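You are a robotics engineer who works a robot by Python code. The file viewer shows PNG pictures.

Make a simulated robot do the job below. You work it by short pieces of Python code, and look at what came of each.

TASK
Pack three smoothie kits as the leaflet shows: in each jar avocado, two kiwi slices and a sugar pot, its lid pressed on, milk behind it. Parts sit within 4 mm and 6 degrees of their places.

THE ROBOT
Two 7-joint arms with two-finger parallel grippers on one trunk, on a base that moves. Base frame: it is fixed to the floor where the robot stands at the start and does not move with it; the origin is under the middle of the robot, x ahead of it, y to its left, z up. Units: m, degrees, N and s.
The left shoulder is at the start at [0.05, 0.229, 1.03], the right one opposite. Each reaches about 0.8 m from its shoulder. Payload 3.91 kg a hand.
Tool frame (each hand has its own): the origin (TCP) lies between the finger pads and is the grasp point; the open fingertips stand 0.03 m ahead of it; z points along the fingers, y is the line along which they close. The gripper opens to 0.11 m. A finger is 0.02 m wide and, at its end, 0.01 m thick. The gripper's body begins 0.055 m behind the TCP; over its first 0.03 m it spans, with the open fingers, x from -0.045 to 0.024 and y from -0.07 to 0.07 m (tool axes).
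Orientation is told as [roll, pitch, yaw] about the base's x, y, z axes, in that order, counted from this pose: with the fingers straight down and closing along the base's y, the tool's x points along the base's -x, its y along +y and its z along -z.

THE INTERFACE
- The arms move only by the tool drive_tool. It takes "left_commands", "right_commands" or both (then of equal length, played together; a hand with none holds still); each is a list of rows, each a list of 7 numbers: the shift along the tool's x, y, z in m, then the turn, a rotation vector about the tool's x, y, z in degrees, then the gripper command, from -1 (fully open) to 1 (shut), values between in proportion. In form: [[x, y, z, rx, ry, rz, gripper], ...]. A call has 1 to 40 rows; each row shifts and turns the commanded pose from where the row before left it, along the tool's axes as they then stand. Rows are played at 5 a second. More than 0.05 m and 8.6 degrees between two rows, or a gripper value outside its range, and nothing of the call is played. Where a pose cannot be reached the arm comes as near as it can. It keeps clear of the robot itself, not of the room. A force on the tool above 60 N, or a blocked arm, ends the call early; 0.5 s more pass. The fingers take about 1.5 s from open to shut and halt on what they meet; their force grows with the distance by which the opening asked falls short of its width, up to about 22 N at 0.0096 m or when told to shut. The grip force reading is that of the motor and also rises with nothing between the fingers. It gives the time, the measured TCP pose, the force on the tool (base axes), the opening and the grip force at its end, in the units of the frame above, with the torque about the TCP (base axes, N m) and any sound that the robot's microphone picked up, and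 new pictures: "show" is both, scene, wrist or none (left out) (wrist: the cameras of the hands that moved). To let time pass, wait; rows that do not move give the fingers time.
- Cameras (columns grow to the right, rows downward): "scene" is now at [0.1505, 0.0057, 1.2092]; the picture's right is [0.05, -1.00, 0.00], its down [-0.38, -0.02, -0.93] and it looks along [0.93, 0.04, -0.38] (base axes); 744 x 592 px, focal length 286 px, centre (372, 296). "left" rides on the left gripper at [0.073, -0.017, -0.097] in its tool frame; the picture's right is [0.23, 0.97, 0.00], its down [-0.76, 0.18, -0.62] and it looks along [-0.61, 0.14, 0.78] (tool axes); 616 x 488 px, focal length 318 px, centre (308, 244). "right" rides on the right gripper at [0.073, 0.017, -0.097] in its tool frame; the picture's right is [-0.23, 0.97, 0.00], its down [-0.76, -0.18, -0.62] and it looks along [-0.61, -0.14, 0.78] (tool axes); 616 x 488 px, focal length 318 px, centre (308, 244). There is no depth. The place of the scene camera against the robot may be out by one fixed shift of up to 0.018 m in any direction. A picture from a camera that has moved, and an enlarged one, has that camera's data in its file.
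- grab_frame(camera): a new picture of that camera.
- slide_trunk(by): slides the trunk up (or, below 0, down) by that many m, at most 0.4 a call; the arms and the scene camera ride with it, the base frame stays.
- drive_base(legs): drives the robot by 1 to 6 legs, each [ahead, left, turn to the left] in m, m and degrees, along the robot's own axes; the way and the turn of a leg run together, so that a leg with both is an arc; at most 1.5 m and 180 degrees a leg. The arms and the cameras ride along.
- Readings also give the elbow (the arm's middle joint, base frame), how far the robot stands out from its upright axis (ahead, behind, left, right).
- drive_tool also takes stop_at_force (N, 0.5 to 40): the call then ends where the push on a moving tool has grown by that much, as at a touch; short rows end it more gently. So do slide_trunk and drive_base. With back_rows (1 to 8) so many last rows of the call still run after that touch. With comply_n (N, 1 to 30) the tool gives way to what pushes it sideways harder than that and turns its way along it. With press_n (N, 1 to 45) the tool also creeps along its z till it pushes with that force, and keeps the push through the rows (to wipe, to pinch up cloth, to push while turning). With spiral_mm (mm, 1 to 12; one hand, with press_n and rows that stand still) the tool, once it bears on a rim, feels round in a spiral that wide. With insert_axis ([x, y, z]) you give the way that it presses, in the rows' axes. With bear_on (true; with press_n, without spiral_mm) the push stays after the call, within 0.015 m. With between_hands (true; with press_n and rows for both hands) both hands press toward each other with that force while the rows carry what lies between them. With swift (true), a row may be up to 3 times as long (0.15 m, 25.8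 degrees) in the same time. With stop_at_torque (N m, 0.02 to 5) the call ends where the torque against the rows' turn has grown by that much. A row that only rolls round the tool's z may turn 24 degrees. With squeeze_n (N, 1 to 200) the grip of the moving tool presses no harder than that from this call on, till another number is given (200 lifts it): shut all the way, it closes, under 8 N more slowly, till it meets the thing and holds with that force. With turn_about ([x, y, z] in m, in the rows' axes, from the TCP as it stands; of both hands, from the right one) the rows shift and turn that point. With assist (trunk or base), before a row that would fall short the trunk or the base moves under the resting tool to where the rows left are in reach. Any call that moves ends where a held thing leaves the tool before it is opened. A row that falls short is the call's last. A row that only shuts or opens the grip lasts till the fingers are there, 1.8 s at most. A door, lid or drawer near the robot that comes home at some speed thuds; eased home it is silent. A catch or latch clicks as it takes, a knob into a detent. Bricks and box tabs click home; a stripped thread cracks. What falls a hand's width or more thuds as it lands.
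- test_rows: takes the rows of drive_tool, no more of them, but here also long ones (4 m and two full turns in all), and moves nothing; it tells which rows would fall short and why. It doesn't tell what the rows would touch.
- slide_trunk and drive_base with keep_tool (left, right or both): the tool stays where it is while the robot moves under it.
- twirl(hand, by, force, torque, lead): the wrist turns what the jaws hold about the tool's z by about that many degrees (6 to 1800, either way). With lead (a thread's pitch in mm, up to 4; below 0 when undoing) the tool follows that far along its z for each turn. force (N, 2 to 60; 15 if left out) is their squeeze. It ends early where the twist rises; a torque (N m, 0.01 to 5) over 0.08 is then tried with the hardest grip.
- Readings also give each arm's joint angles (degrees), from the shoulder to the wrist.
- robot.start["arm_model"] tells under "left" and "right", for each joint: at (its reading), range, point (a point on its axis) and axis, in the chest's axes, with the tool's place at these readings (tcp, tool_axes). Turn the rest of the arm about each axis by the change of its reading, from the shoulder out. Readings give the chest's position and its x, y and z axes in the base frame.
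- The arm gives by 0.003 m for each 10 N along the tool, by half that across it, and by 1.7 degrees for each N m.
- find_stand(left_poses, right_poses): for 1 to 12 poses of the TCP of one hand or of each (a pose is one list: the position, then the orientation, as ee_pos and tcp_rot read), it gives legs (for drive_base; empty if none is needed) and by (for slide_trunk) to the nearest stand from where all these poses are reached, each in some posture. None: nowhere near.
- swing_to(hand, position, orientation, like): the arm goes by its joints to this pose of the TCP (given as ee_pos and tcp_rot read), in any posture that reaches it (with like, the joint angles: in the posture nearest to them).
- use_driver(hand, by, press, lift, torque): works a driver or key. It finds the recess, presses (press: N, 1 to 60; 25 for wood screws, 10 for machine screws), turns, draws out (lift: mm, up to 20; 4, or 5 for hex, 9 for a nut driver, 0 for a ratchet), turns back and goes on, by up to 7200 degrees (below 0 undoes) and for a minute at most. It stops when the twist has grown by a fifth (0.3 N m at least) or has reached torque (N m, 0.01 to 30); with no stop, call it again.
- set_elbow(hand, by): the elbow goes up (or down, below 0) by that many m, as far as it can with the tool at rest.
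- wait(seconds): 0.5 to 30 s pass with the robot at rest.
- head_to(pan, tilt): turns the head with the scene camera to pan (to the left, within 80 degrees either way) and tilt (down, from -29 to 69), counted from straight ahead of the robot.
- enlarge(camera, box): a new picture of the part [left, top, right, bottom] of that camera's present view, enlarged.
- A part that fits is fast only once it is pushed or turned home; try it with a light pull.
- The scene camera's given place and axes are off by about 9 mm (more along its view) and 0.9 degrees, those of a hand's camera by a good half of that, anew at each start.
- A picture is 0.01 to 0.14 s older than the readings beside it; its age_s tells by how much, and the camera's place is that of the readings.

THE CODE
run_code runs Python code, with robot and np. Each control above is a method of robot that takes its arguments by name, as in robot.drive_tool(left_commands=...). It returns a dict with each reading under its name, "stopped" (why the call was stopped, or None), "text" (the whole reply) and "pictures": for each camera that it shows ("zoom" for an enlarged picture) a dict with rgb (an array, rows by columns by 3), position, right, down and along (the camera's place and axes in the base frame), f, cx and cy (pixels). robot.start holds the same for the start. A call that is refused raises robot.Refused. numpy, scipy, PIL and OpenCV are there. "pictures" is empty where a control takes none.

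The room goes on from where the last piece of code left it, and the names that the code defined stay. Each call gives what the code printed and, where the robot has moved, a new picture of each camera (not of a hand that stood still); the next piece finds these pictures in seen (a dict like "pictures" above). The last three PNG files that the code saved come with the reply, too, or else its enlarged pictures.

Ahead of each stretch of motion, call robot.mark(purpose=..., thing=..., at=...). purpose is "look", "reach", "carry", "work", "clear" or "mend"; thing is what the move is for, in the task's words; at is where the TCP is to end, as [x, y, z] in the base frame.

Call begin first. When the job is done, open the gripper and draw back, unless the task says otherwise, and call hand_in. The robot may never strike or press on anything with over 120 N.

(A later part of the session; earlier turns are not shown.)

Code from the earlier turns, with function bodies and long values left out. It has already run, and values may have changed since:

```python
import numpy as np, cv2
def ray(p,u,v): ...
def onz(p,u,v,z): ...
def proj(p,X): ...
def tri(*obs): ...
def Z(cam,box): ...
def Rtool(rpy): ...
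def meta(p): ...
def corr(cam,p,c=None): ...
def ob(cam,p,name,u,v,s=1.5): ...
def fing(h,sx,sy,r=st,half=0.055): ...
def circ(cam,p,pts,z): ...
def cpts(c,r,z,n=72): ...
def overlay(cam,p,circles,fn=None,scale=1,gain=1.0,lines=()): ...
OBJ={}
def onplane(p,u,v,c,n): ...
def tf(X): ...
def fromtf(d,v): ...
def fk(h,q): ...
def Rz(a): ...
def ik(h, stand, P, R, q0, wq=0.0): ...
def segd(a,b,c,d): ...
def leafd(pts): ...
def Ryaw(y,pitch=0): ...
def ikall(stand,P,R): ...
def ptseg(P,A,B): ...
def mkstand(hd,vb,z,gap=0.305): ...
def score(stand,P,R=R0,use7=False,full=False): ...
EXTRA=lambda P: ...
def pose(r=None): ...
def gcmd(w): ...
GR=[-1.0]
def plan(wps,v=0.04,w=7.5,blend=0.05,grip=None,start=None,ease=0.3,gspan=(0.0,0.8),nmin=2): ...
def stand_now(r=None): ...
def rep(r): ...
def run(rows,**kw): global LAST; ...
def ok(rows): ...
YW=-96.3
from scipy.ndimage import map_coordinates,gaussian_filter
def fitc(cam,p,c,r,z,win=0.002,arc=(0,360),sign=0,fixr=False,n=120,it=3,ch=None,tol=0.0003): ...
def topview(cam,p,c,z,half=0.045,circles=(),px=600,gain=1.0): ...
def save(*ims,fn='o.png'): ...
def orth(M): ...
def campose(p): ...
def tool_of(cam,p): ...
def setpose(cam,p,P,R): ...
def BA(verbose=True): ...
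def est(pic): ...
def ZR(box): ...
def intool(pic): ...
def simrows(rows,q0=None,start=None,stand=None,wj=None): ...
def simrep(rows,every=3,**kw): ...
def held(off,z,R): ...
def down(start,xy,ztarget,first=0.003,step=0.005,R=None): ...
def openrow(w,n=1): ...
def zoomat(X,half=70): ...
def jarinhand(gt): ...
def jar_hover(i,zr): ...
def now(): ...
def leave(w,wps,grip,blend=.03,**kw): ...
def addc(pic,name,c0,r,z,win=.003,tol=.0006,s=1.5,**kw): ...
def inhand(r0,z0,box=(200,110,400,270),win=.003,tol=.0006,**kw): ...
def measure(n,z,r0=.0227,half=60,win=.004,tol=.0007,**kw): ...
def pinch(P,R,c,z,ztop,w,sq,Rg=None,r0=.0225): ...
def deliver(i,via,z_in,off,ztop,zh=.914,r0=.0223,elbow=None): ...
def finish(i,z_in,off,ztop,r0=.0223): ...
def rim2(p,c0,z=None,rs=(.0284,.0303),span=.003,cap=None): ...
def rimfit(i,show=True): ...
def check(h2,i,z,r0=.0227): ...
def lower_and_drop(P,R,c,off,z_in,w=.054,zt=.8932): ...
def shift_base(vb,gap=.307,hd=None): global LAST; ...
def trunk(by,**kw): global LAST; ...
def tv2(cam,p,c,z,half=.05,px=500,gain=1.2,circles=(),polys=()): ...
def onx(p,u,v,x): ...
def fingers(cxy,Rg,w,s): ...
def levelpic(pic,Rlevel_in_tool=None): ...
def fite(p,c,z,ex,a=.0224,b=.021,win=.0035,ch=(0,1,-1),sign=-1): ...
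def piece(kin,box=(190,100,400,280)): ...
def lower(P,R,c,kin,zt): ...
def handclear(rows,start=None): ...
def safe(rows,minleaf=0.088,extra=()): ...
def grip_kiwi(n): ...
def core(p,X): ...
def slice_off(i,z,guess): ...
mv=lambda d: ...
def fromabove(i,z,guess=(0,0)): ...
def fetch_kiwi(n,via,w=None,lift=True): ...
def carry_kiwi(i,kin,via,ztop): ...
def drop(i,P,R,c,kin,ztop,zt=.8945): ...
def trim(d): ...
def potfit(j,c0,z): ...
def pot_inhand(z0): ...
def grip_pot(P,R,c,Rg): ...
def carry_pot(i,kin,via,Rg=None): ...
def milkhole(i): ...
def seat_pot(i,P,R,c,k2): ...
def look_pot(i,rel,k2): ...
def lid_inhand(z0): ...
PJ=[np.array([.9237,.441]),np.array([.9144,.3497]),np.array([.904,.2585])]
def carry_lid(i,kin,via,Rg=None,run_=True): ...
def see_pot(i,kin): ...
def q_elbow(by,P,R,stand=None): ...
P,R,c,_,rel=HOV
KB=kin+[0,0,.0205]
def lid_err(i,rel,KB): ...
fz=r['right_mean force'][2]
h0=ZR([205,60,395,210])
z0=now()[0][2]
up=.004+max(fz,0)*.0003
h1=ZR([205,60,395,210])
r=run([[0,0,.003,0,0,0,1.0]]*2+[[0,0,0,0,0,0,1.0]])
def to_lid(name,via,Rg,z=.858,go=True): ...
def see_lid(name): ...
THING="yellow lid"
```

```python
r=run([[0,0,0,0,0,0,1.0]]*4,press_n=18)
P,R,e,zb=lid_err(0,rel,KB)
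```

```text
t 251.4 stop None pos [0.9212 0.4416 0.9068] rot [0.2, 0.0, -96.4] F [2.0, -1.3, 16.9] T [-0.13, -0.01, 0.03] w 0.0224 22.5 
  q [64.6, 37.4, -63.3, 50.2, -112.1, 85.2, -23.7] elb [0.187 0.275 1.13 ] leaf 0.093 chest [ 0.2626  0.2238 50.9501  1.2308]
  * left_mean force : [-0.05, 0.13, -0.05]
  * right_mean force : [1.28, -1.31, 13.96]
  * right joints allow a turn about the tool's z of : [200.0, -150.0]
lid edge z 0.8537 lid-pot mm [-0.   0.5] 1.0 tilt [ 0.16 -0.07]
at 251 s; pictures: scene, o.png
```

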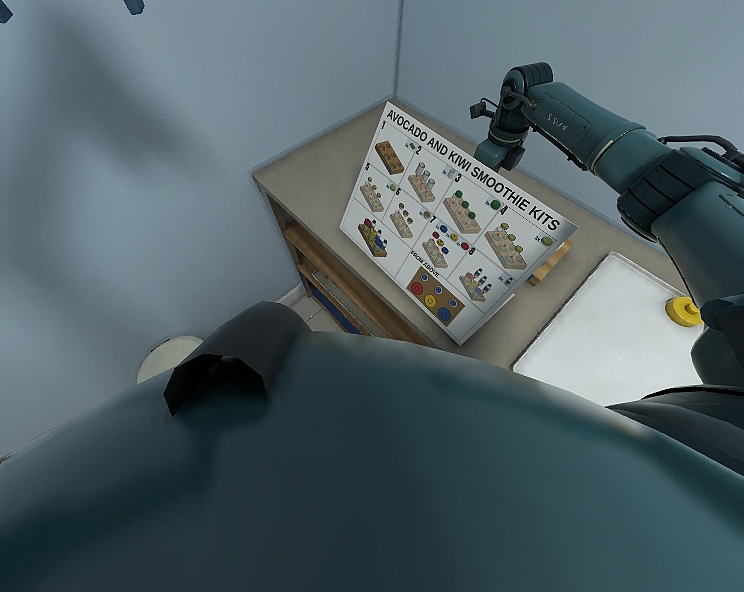

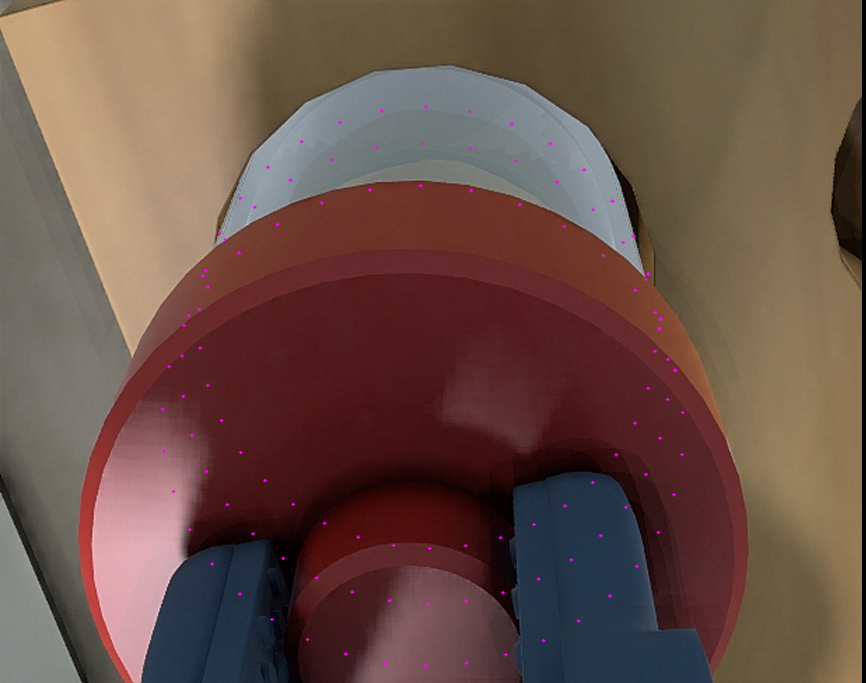

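```python
h2=ZR([205,60,395,210])
for h in (h0,h1,h2): print(np.round(h['position'],4),np.round(corr('right',h)['position'],4))
from scipy.optimize import least_squares
def planeimg(h,z,X,Y):
    q=corr('right',h);uv=proj(q,np.stack([X,Y,np.full(X.shape,z)],-1))-.5
    g=gaussian_filter(h['rgb'].astype(np.float32).mean(2),1.0);return cv2.remap(g,uv[...,0].astype(np.float32),uv[...,1].astype(np.float32),cv2.INTER_LINEAR,borderValue=0)
g0=gaussian_filter(h0['rgb'].astype(np.float32).mean(2),1.2);g2=gaussian_filter(h2['rgb'].astype(np.float32).mean(2),1.2)
def shift(box):
    l,t,rr,b=box;T=g0[t:b,l:rr];S=g2[max(t-10,0):b+10,max(l-10,0):rr+10]
    m=cv2.matchTemplate(S,T,cv2.TM_CCOEFF_NORMED);i,j=np.unravel_index(m.argmax(),m.shape)
    def sub(a,k): return k+(0 if k in(0,len(a)-1) else .5*(a[k-1]-a[k+1])/(a[k-1]-2*a[k]+a[k+1]))
    return round(sub(m[i],j)+max(l-10,0)-l,2),round(sub(m[:,j],i)+max(t-10,0)-t,2),round(float(m.max()),3)
for n,b in dict(corner=(3,35,50,95),hole=(585,125,612,260),holefar=(230,92,400,135),arc1=(230,120,370,150),arc2=(240,152,370,176),lid=(120,170,480,260),leftedge=(40,170,90,260)).items(): print(n,shift(b))
A=np.clip(np.stack([g0,g2,g2],-1)*1.6,0,255).astype(np.uint8)
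save(overlay('right',h0,[],gain=1.6,scale=1.3),overlay('right',h2,[],gain=1.6,scale=1.3))
```

```text
[0.9472 0.5127 1.0019] [0.9523 0.5127 0.9985]
[0.9472 0.513  1.0042] [0.9523 0.5129 1.0008]
[0.9462 0.512  1.0028] [0.9514 0.5119 0.9995]
corner (np.float64(-1.76), np.float64(-4.94), 0.999)
hole (np.float64(0.15), np.float64(-5.63), 0.999)
holefar (np.float64(-0.3), np.float64(-5.1), 0.997)
arc1 (np.float64(-0.41), np.float64(-4.85), 0.971)
arc2 (np.float64(0.43), np.float64(-1.48), 0.974)
lid (np.float64(0.24), np.float64(-0.87), 0.995)
leftedge (np.float64(-0.05), np.float64(-0.91), 0.999)
at 251 s; pictures: o.png
```

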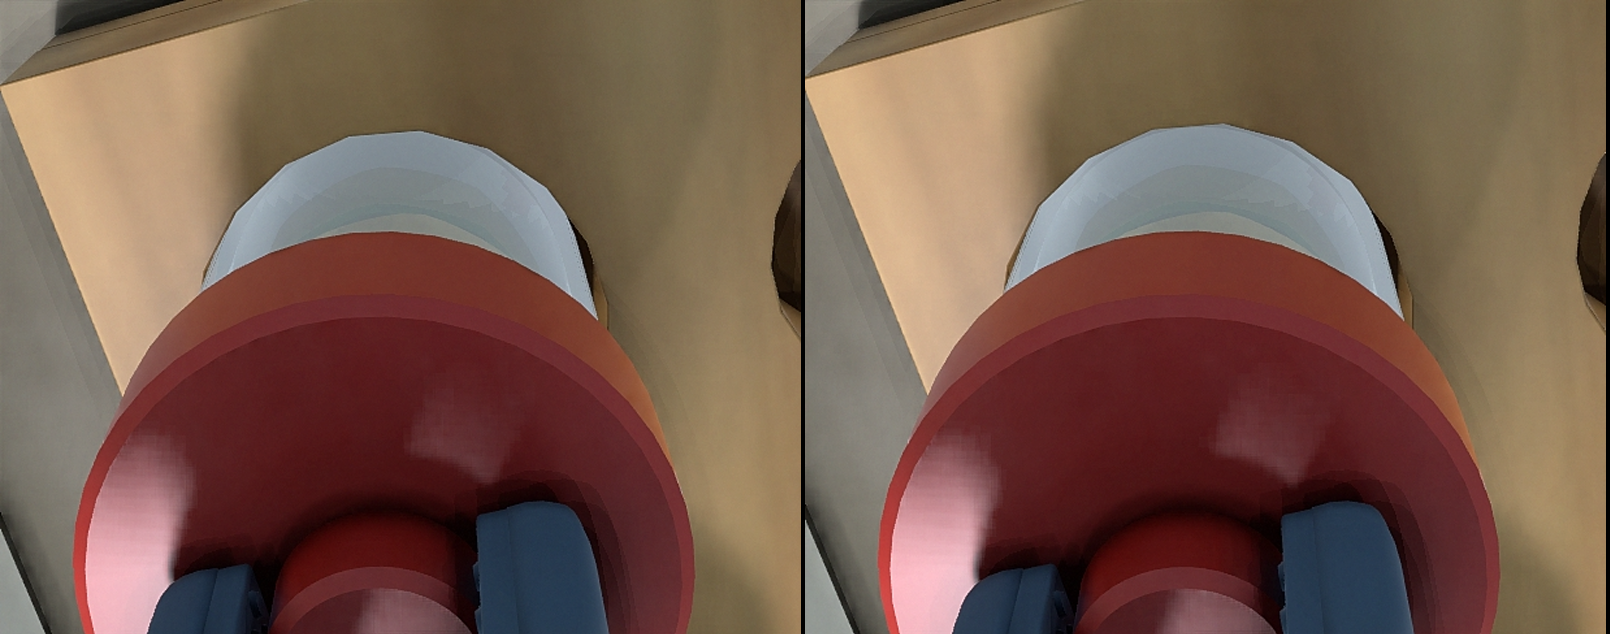

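```python
def to_lid(name,via,Rg,z=.858,go=True,ease=0.0):
    P,R=now();g=GR[0];GR[0]=gcmd(.038)
    pre=[[0,0,-ease,0,0,0,g]] if ease else []
    rows=pre+openrow(.038)+plan([([P[0],P[1],.94],R)]+via+[([*OBJ[name][:2],z+.025],Rg),([*OBJ[name][:2],z],None)],blend=.03,start=(P,R));GR[0]=g
    if not safe(rows,extra=[[0,0,z-.8245+ease,0,0,0,0]]) or not go: print('NOT RUN');simrep(rows+[[0,0,z-.8245,0,0,0,0]]);return
    robot.mark(purpose="reach",thing=THING,at=[*OBJ[name][:2],.825])
    r=run(rows);return see_lid(name)
H=to_lid('yel',[([.93,.30,.94],None),([.98,.05,.91],None)],Ryaw(YW),ease=.007)
```

```text
hand to leaflet 0.045
sim: rows 20 min leaf 0.095 margins [98. 57. 80. 21. 52. 25. 80.] err 0.0001 end [ 32.  72. -67.  23. -64.  63. -92.]
t 255.8 stop None pos [ 1.0056 -0.0713  0.8524] rot [-0.3, -0.2, -96.3] F [-0.2, 0.6, 0.5] T [-0.02, 0.0, 0.0] w 0.0376 0.0 
  q [29.7, 79.4, -65.6, 33.5, -64.4, 63.7, -87.1] elb [0.194 0.047 1.169] leaf 0.296 chest [ 0.2642  0.2248 50.9501  1.2315]
  * right joints allow a turn about the tool's z of : [260.0, -80.0]
[ 1.0056 -0.0713  0.8529]
(array([ 1.0069, -0.0692]), np.float64(0.011729904130472665), np.float64(0.72)) (array([ 1.0066, -0.0693]), np.float64(0.033427741717213584), np.float64(0.88))
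at 256 s; pictures: scene, right, o.png
```

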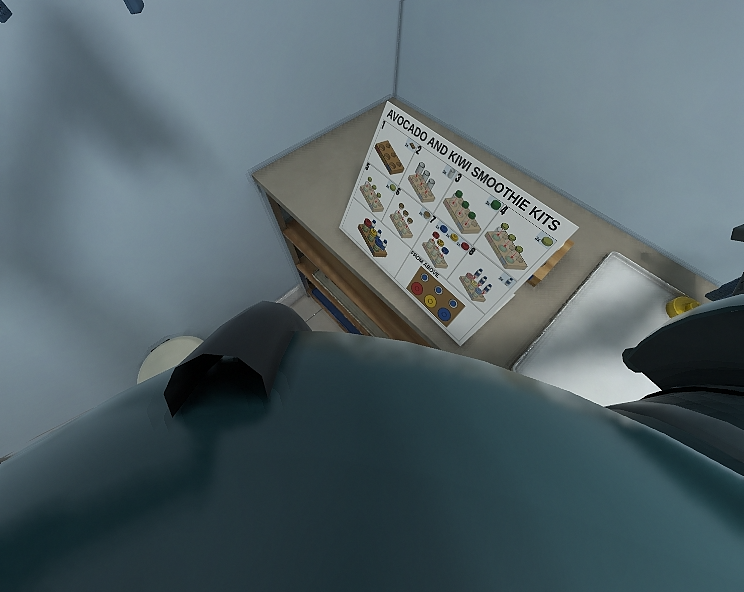

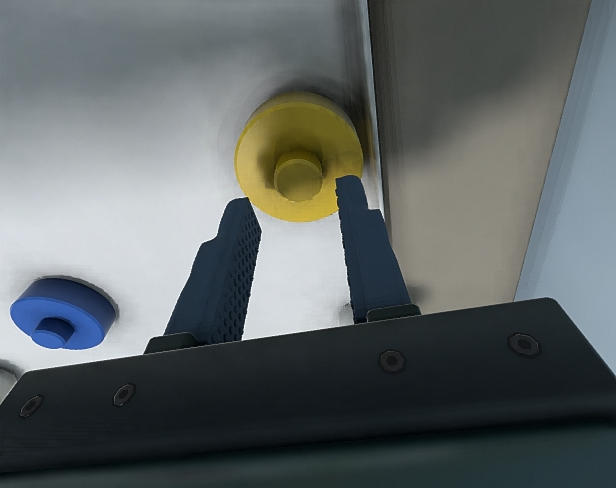

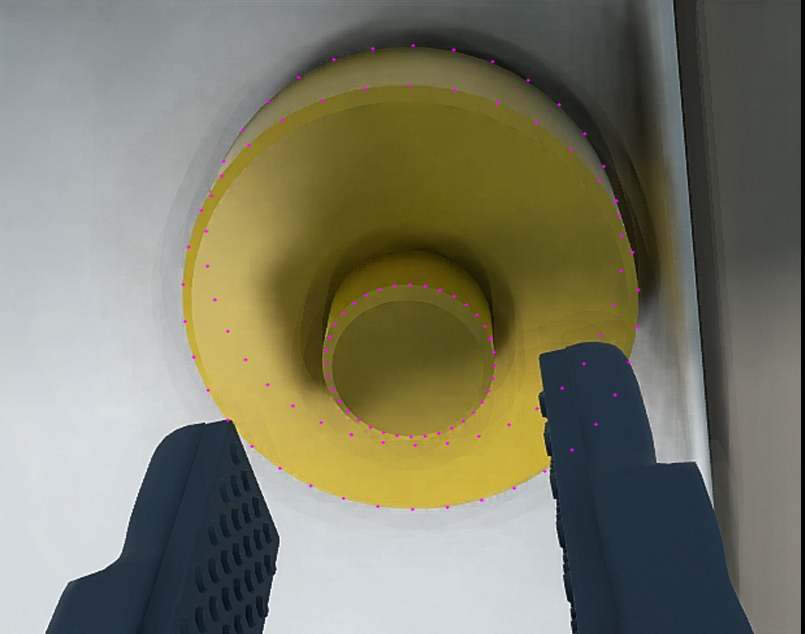

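```python
def grip_lid(P,R,k,o,Rg,gain=.6):
    c=o[0];tgt=c+Rg[:2,1]*.0002;aim=P[:2]+(tgt-P[:2])*gain
    rows=plan([([*aim,.838],Rg)],v=.012,start=(P,R),ease=0)+[[0,0,.004,0,0,0,GR[0]]]*5
    if not ok(rows[:-1]): return
    r=run(rows,stop_at_force=2.5)
    P,R=now();gt=intool(ZR([170,95,425,300]));o=fitc('right',gt,[0,0],.0333,.792-P[2],win=.004,tol=.0004,arc=(95,265),fixr=True);print(P,'in hand',o)
    if not(.822<P[2]<.828) or np.abs(o[0]).max()>.0045: print('NOT CLOSED');return
    r=run([[float(-o[0][0]*.85),float(o[0][1]*.7),-.0004,0,0,0,gcmd(.032)],[0,0,0,0,0,0,1.0]],squeeze_n=200)
    P,R=now();return lid_inhand(.792-P[2])
kin,im=grip_lid(*H,Ryaw(YW));save(im)
```

```text
t 258.1 stop stopped in row 7 (right hand): the force on the tool changed by as much as was asked; the commanded pose now lies on the row's line, as far along as the tool got pos [ 1.0044 -0.0684  0.8233] rot [0.1, 0.1, -96.3] F [0.4, -0.1, 0.7] T [0.03, 0.01, -0.02] w 0.0376 0.2 
  q [30.6, 72.8, -65.1, 24.0, -64.7, 63.3, -91.4] elb [0.191 0.067 1.141] leaf 0.273 chest [ 0.2641  0.2249 50.9501  1.2314]
  * right joints allow a turn about the tool's z of : [260.0, -80.0]
  * stopped in row 7 (right hand) : the force on the tool changed by as much as was asked; the commanded pose now lies on the row's line, as far along as the tool got
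[ 1.0047 -0.0686  0.8241] in hand (array([-0.0001, -0.0002]), 0.0333, np.float64(0.96))
t 259.1 stop None pos [ 1.0043 -0.0682  0.8233] rot [0.1, 0.1, -96.3] F [-0.3, 0.2, 0.2] T [-0.01, 0.0, 0.01] w 0.0223 22.6 
  q [30.6, 72.9, -65.1, 24.2, -64.7, 63.3, -91.3] elb [0.189 0.065 1.143] leaf 0.275 chest [ 0.2642  0.2248 50.9501  1.2315]
  * right joints allow a turn about the tool's z of : [260.0, -80.0]
in hand: rim (array([ 0.0001, -0.    ]), 0.0333, np.float64(0.96)) (array([ 0.0001, -0.0001]), np.float64(0.033261623408229704), np.float64(0.81)) z by size -0.0322 (array([ 0.0001, -0.0001]), 0.0333, np.float64(0.81)) knob (array([ 0.0002, -0.0003]), 0.01195, np.float64(0.81))
at 259 s; pictures: scene, right, o.png
```

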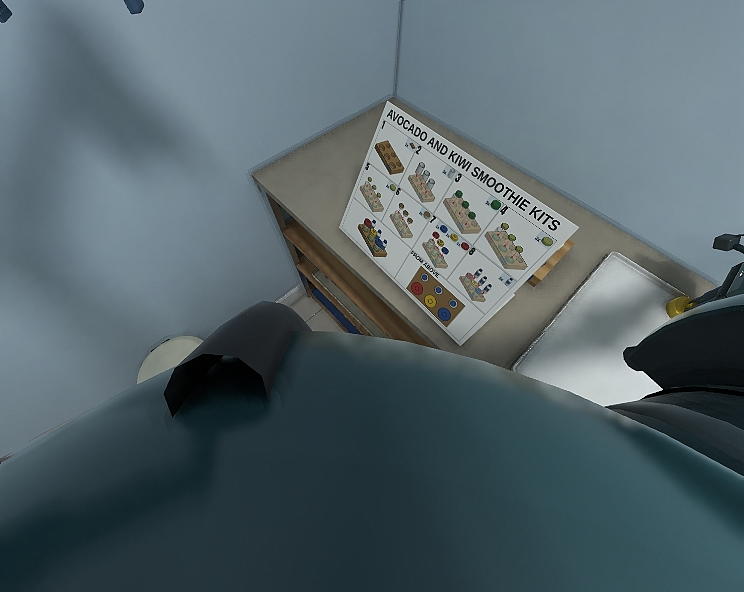

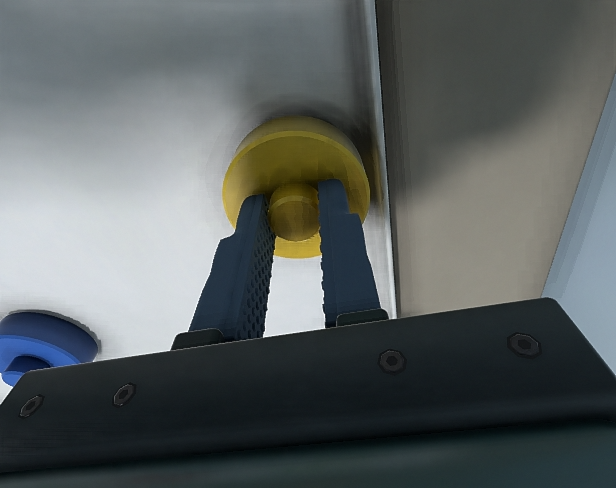

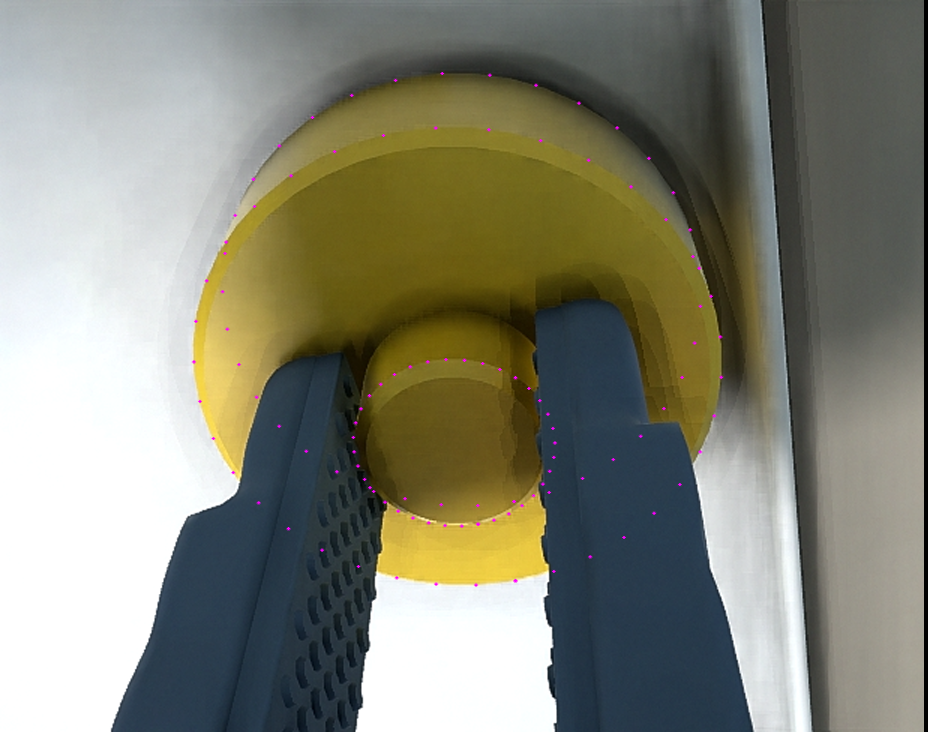

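```python
def see_pot(i,kin):
    j=zoomat([*PJ[i],.871],95);P,R=est(j)
    a=fitc('right',j,PJ[i],.0275,.871,win=.003,sign=1,ch=[0,0,1],tol=.0004,fixr=True);a1=fitc('right',j,a[0],.0275,.871,win=.001,sign=1,ch=[0,0,1],tol=.0003)
    m=milkhole(i);print('pot',a,a1,'hole',m,P)
    gt=intool(ZR([170,95,425,300]));c0=[-kin[0],kin[1]]
    save(overlay('right',gt,[(c0,.0333,-kin[2]),(c0,.0333,-kin[2]-.019)],gain=1.3),overlay('right',j,[(a[0],.0275,.871),(a[0],.03,.861),(a[0],.0303,.83)],gain=1.3,scale=1.3),fn='p.png')
    return P,R,a[0],kin,a[0]-m[0]
def over_pot(i,HOV):
    P,R,c,kin,rel=HOV;Rg=Ryaw(YW);KB=kin+[0,0,.0205];tg=c-(Rg@KB)[:2]
    r=run(plan([([*tg,.940],Rg),([*tg,.9305],None)],v=.014,blend=.012,start=(P,R)))
    return rel,KB,lid_err(i,rel,KB)
HOV=carry_lid(1,kin,lambda P:[([P[0]-.004,P[1],.875],Ryaw(YW)),([.92,.16,.947],None)])
if HOV and np.linalg.norm(HOV[2]-PJ[1])<.003: rel,KB,(P,R,e,zb)=over_pot(1,HOV)
```

```text
hand to leaflet 0.051
sim: rows 17 min leaf 0.107 margins [94. 53. 82. 28. 52. 25. 83.] err 0.0001 end [  51.   54.  -53.   73. -112.   87.  -21.]
t 262.5 stop None pos [0.9111 0.3197 0.9472] rot [0.1, 0.1, -96.3] F [-0.9, 0.1, -1.1] T [0.04, 0.01, -0.01] w 0.0223 22.5 
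  q [50.5, 61.0, -49.9, 80.9, -108.4, 91.2, -19.6] elb [0.209 0.139 1.136] leaf 0.14 chest [ 0.2643  0.2247 50.9501  1.2315]
  * right joints allow a turn about the tool's z of : [210.0, -150.0]
pot (array([0.9139, 0.3491]), 0.0275, np.float64(0.78)) (array([0.914 , 0.3492]), np.float64(0.02742023751535918), np.float64(0.82)) hole (array([0.989 , 0.3415]), 0.022, np.float64(0.96)) [0.9108 0.3199 0.9472]
t 263.8 stop None pos [0.9146 0.3492 0.9291] rot [0.1, 0.1, -96.3] F [0.1, -0.1, -0.4] T [0.02, 0.0, 0.0] w 0.0223 21.9 
  q [52.5, 55.0, -51.5, 74.7, -111.4, 90.4, -20.2] elb [0.204 0.172 1.123] leaf 0.118 chest [ 0.2643  0.2248 50.9501  1.2315]
  * right joints allow a turn about the tool's z of : [210.0, -150.0]
lid edge z 0.8761 lid-pot mm [-0.1 -0.2] 0.98 tilt [0.08 0.06]
at 264 s; pictures: scene, right, p.png, o.png
```

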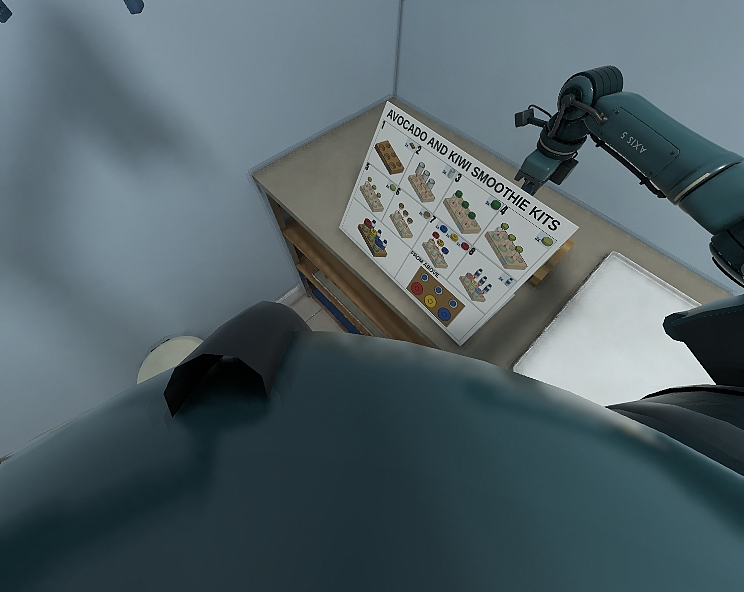

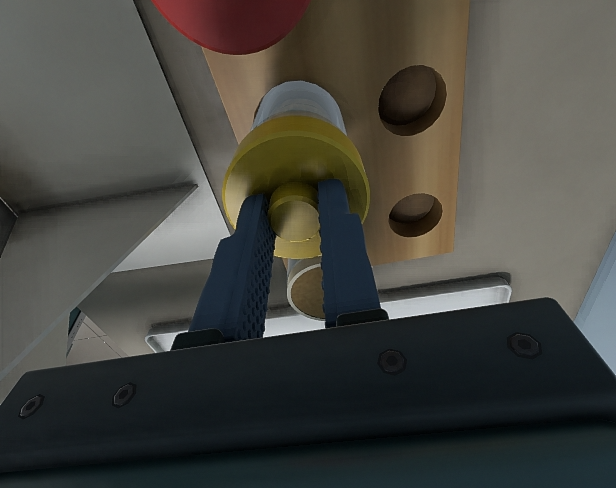

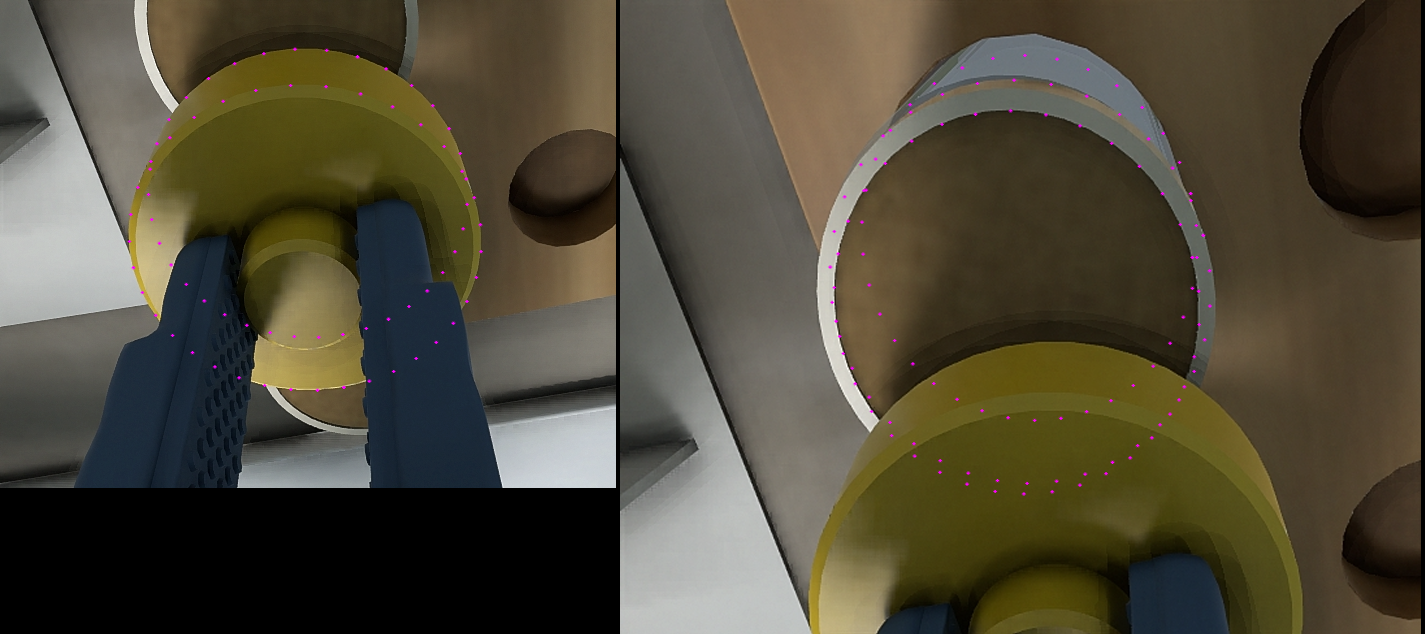

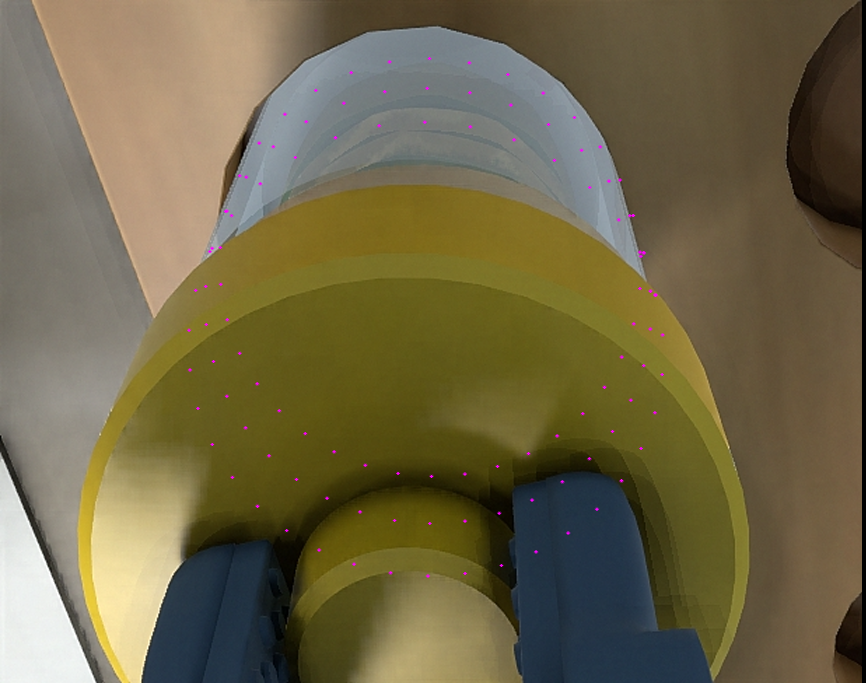

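```python
r=run(down((P,R),P[:2]-e+[-.0002,0],.900,first=.002,step=.004),stop_at_force=4)
P,R,e,zb=lid_err(1,rel,KB)
```

```text
t 266.0 stop stopped in row 8 (right hand): the force on the tool changed by as much as was asked; the commanded pose now lies on the row's line, as far along as the tool got pos [0.9151 0.349  0.9062] rot [0.0, 0.1, -96.3] F [-1.0, 1.5, -0.5] T [0.06, 0.06, -0.01] w 0.0223 22.2 
  q [50.7, 54.1, -52.1, 72.9, -111.9, 87.4, -21.0] elb [0.204 0.173 1.118] leaf 0.11 chest [ 0.2642  0.2249 50.9545  1.2314]
  * right joints allow a turn about the tool's z of : [200.0, -150.0]
  * heard : snap
  * stopped in row 8 (right hand) : the force on the tool changed by as much as was asked; the commanded pose now lies on the row's line, as far along as the tool got
lid edge z 0.8541 lid-pot mm [-0.6  0.2] 1.0 tilt [-0.03  0.22]
at 266 s; pictures: scene, right, o.png
```

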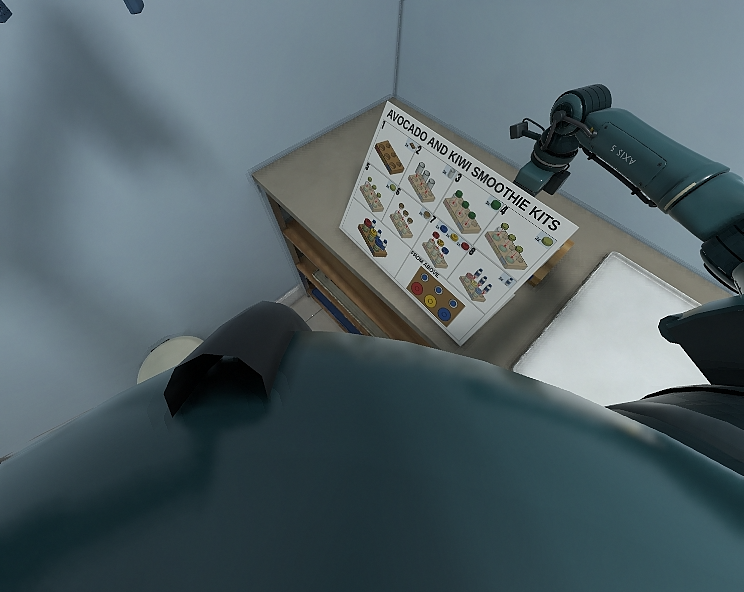

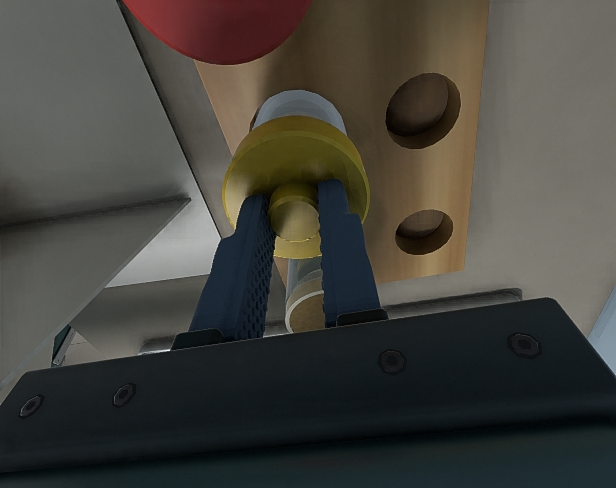

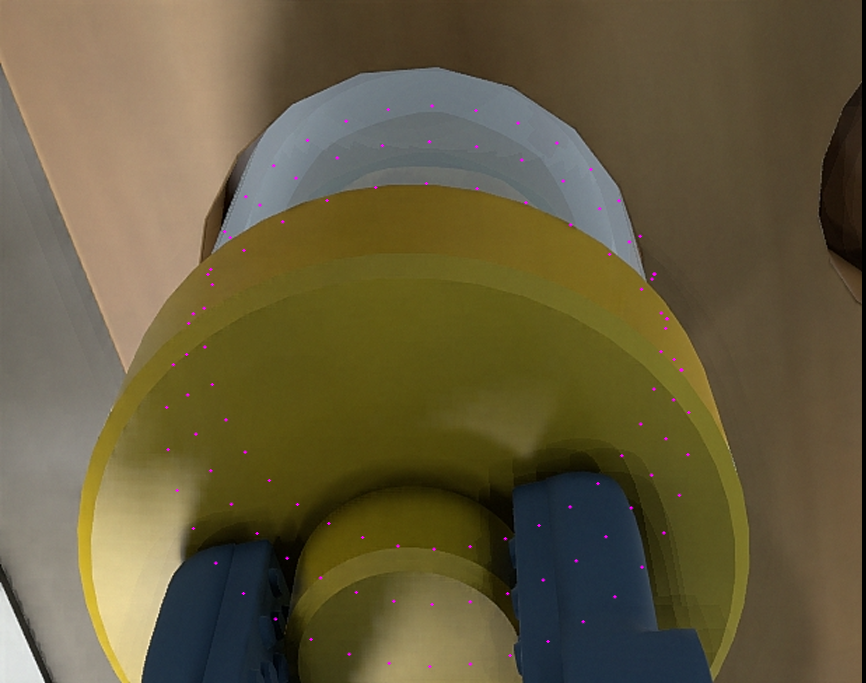

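```python
def press_pull(i):
    P,R=now();robot.mark(purpose="work",thing=THING,at=[*P[:2],.905])
    r=run([[0,0,0,0,0,0,1.0]]*6,press_n=20);fz=r['right_wrist_force'][2]
    h0=ZR([205,60,395,210]);z0=now()[0][2];up=.0045+max(fz,0)*.00046
    r=run([[0,0,-up*.45,0,0,0,1.0],[0,0,-up*.3,0,0,0,1.0],[0,0,-up*.25,0,0,0,1.0]]+[[0,0,0,0,0,0,1.0]]*3)
    h1=ZR([205,60,395,210]);dz=now()[0][2]-z0;print('pressed z',round(z0,4),'rise mm',round(dz*1000,1))
    save(overlay('right',h0,[],gain=1.5,scale=1.3),overlay('right',h1,[],gain=1.5,scale=1.3));return dz
dz=press_pull(1)
```

```text
t 267.4 stop None pos [0.9147 0.3492 0.9064] rot [0.0, 0.1, -96.4] F [-3.2, -1.2, 19.3] T [-0.12, 0.17, -0.01] w 0.0223 22.2 
  q [50.8, 53.6, -52.2, 71.9, -112.0, 87.2, -21.5] elb [0.202 0.175 1.116] leaf 0.108 chest [ 0.2622  0.2239 50.9501  1.2306]
  * left_mean force : [-0.26, 0.46, 0.1]
  * right_mean force : [-3.39, -0.66, 15.59]
  * right joints allow a turn about the tool's z of : [200.0, -150.0]
t 268.7 stop None pos [0.9153 0.3485 0.907 ] rot [-0.2, 0.4, -96.3] F [-1.5, 1.0, -3.1] T [0.18, 0.13, 0.01] w 0.0223 22.0 
  q [50.8, 54.2, -52.1, 72.7, -111.6, 87.4, -21.2] elb [0.203 0.171 1.118] leaf 0.11 chest [ 0.2639  0.2264 50.9545  1.2311]
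  * left_mean force : [0.22, 0.1, -0.14]
  * right_mean force : [-1.37, 1.72, -2.4]
  * right joints allow a turn about the tool's z of : [200.0, -150.0]
pressed z 0.9067 rise mm 0.8
at 269 s; pictures: scene, o.png
```

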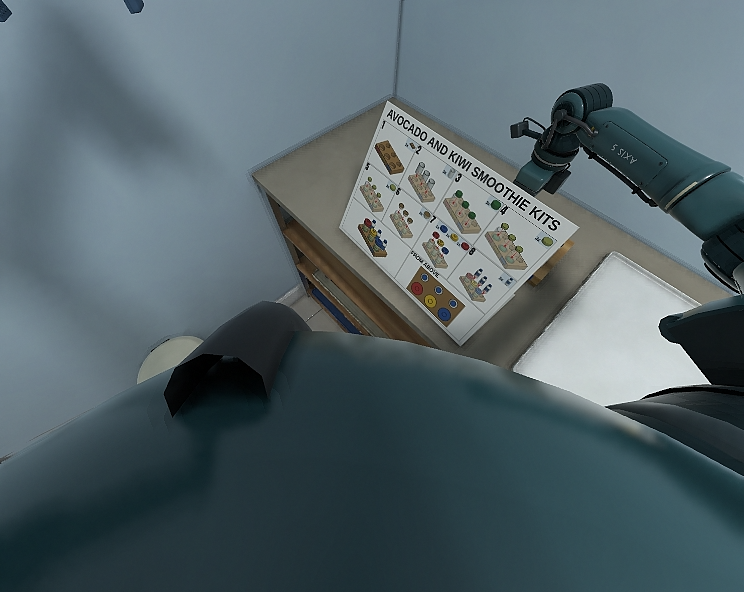

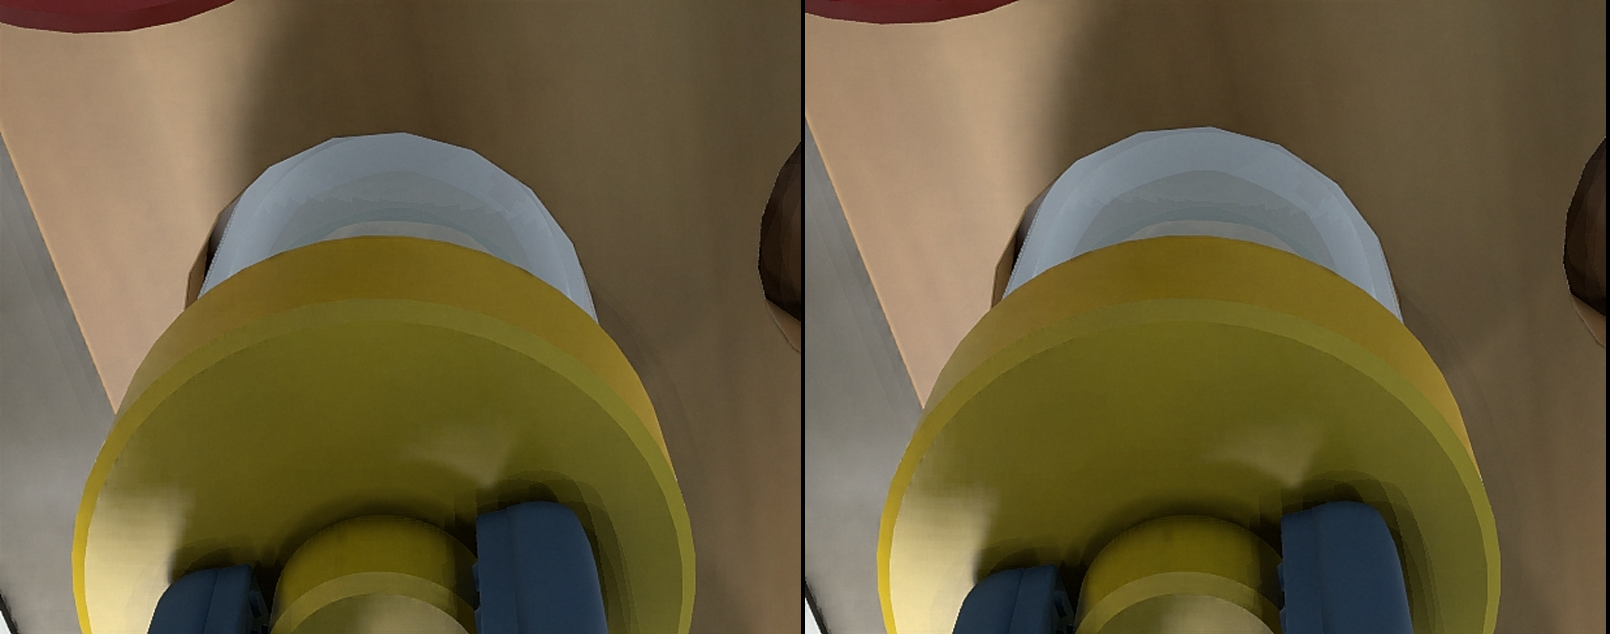

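```python
r=run([[0,0,.0022,0,0,0,1.0]]*2)
THING="blue lid"
if r['right_wrist_force'][2]>-1.2:
    H=to_lid('blu',[([.895,.19,.94],None),([.80,-.08,.89],None)],Ryaw(YW))
```

```text
t 269.4 stop None pos [0.9159 0.3493 0.9067] rot [0.1, 0.4, -96.3] F [-1.4, 1.5, 5.0] T [0.12, 0.08, 0.02] w 0.0223 22.3 
  q [50.6, 54.2, -52.2, 72.8, -111.9, 87.0, -21.1] elb [0.204 0.171 1.116] leaf 0.109 chest [ 0.2635  0.2252 50.9581  1.2306]
  * right joints allow a turn about the tool's z of : [200.0, -150.0]
hand to leaflet 0.053
sim: rows 18 min leaf 0.108 margins [90. 28. 30. 38. 52. 25. 91.] err 0.0001 end [  42.  110. -117.   92.  -53.   21.  -81.]
t 273.8 stop None pos [ 0.7796 -0.1318  0.8598] rot [0.0, -0.3, -96.3] F [0.0, 0.4, 0.3] T [0.02, 0.0, 0.0] w 0.0376 0.2 
  q [39.8, 116.2, -111.3, 97.0, -56.9, 24.7, -78.3] elb [ 0.112 -0.055  1.319] leaf 0.368 chest [ 0.2637  0.2266 50.9545  1.2313]
  * right joints allow a turn about the tool's z of : [340.0, -100.0]
[ 0.7794 -0.1312  0.86  ]
(array([ 0.7803, -0.1306]), np.float64(0.011745401312041253), np.float64(0.72)) (array([ 0.7802, -0.1308]), np.float64(0.03319506933918423), np.float64(0.92))
at 274 s; pictures: scene, right, o.png
```

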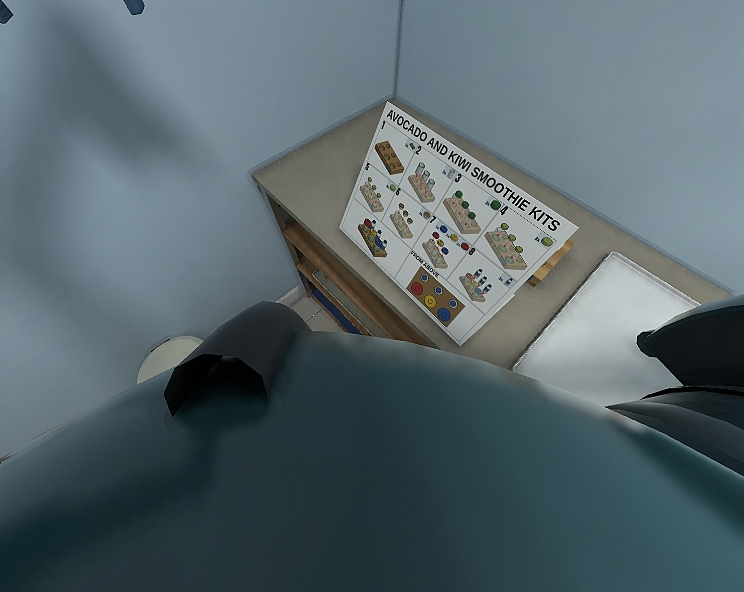

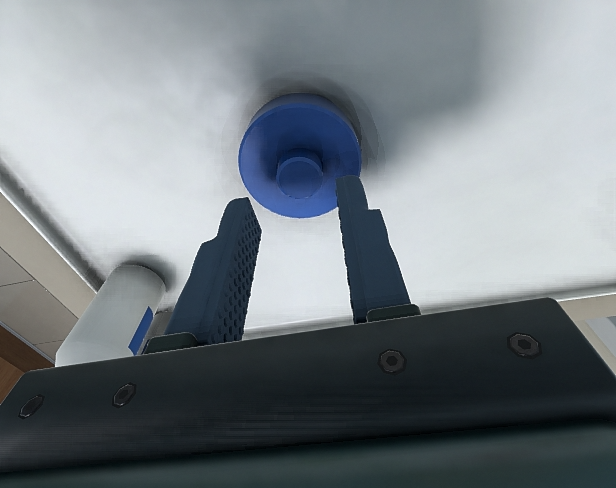

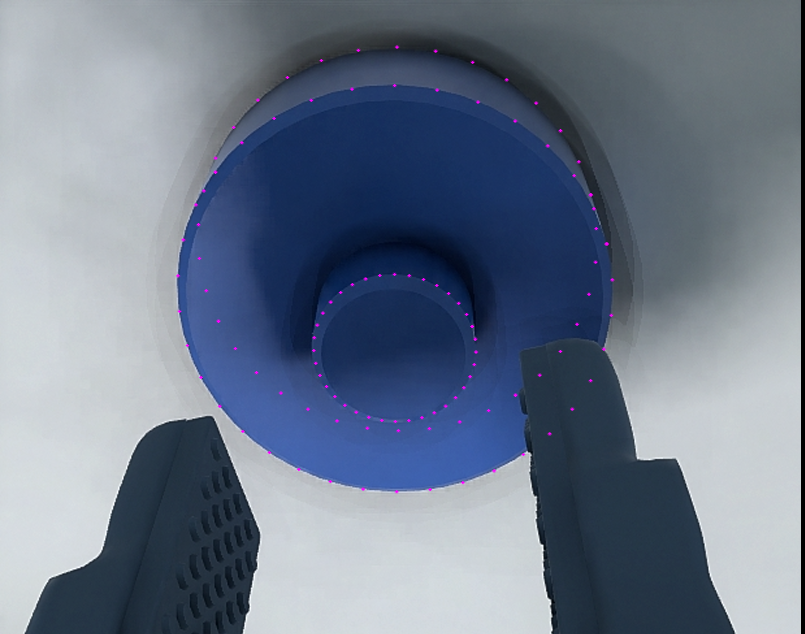

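```python
kin,im=grip_lid(*H,Ryaw(YW));save(im)
```

```text
t 276.3 stop stopped in row 7 (right hand): the force on the tool changed by as much as was asked; the commanded pose now lies on the row's line, as far along as the tool got pos [ 0.7818 -0.1308  0.8242] rot [0.0, -0.4, -96.3] F [-0.9, 1.0, 0.3] T [0.01, -0.03, -0.01] w 0.0372 0.0 
  q [42.8, 109.8, -117.5, 92.0, -53.6, 21.0, -80.5] elb [ 0.128 -0.047  1.293] leaf 0.365 chest [ 0.2636  0.2266 50.9545  1.2312]
  * right joints allow a turn about the tool's z of : [350.0, -100.0]
  * stopped in row 7 (right hand) : the force on the tool changed by as much as was asked; the commanded pose now lies on the row's line, as far along as the tool got
[ 0.7811 -0.1312  0.8246] in hand (array([-0.0007, -0.0011]), 0.0333, np.float64(0.93))
t 276.9 stop None pos [ 0.7818 -0.1308  0.8243] rot [0.0, -0.4, -96.3] F [-0.1, 0.2, -0.2] T [0.01, -0.01, -0.01] w 0.0226 21.8 
  q [42.8, 109.9, -117.4, 92.1, -53.7, 21.0, -80.4] elb [ 0.128 -0.047  1.293] leaf 0.365 chest [ 0.2637  0.2266 50.9501  1.2313]
  * right joints allow a turn about the tool's z of : [350.0, -100.0]
in hand: rim (array([-0.0006, -0.0001]), 0.0333, np.float64(0.96)) (array([-0.0007, -0.0001]), np.float64(0.03327335294645443), np.float64(0.83)) z by size -0.0327 (array([-0.0006, -0.0001]), 0.0333, np.float64(0.83)) knob (array([-0.0003, -0.0002]), 0.01195, np.float64(0.85))
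at 277 s; pictures: scene, right, o.png
```

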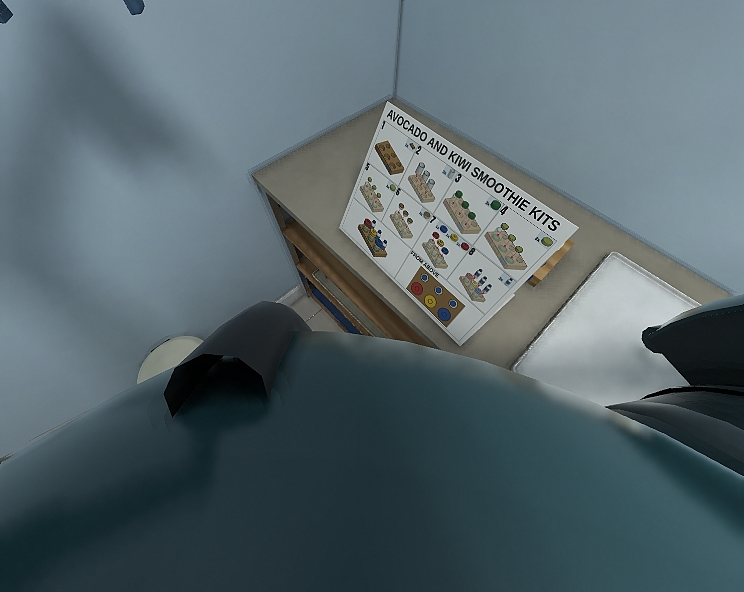

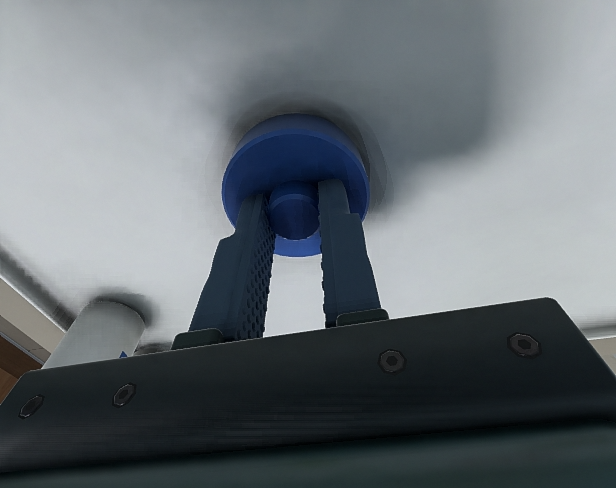

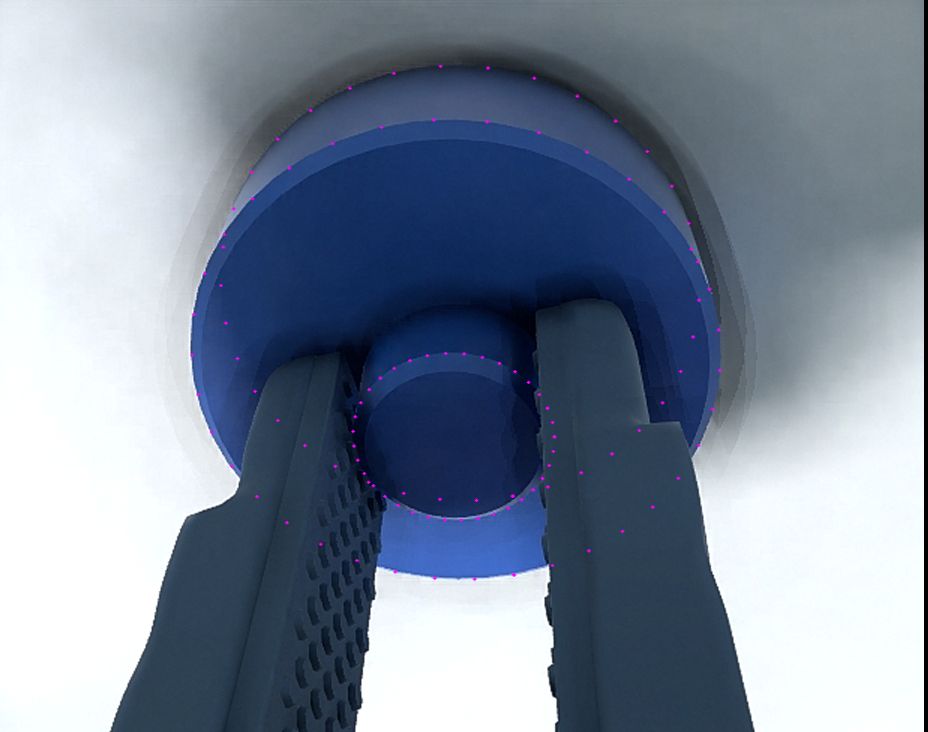

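```python
HOV=carry_lid(2,kin,lambda P:[([P[0]+.004,P[1]+.004,.87],Ryaw(YW)),([.885,.14,.945],None)])
if HOV and np.linalg.norm(HOV[2]-PJ[2])<.003: rel,KB,(P,R,e,zb)=over_pot(2,HOV)
```

```text
hand to leaflet 0.057
sim: rows 17 min leaf 0.135 margins [89. 30. 31. 39. 56. 29. 92.] err 0.0 end [  34.   68.  -42.   86. -108.   83.  -22.]
t 280.3 stop None pos [0.898  0.2267 0.9464] rot [0.0, 0.2, -96.3] F [0.0, -0.3, -0.3] T [0.0, 0.02, -0.02] w 0.0226 21.8 
  q [32.8, 77.9, -40.6, 93.2, -100.5, 83.3, -21.7] elb [0.195 0.052 1.173] leaf 0.167 chest [ 0.2641  0.2235 50.9501  1.2298]
  * right joints allow a turn about the tool's z of : [190.0, -150.0]
pot (array([0.9035, 0.2574]), 0.0275, np.float64(0.87)) (array([0.9035, 0.2574]), np.float64(0.02757627245225216), np.float64(0.85)) hole (array([0.9798, 0.2497]), 0.022, np.float64(0.94)) [0.898  0.2271 0.9463]
t 281.7 stop None pos [0.9039 0.257  0.9299] rot [0.2, -0.1, -96.3] F [0.6, 0.7, -0.7] T [0.01, 0.02, -0.01] w 0.0226 21.9 
  q [37.9, 71.0, -44.0, 88.7, -105.0, 85.3, -20.9] elb [0.201 0.085 1.151] leaf 0.149 chest [ 0.2639  0.2251 50.9501  1.2315]
  * right joints allow a turn about the tool's z of : [190.0, -150.0]
lid edge z 0.8764 lid-pot mm [-0.2  0.2] 0.98 tilt [ 0.24 -0.08]
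at 282 s; pictures: scene, right, p.png, o.png
```

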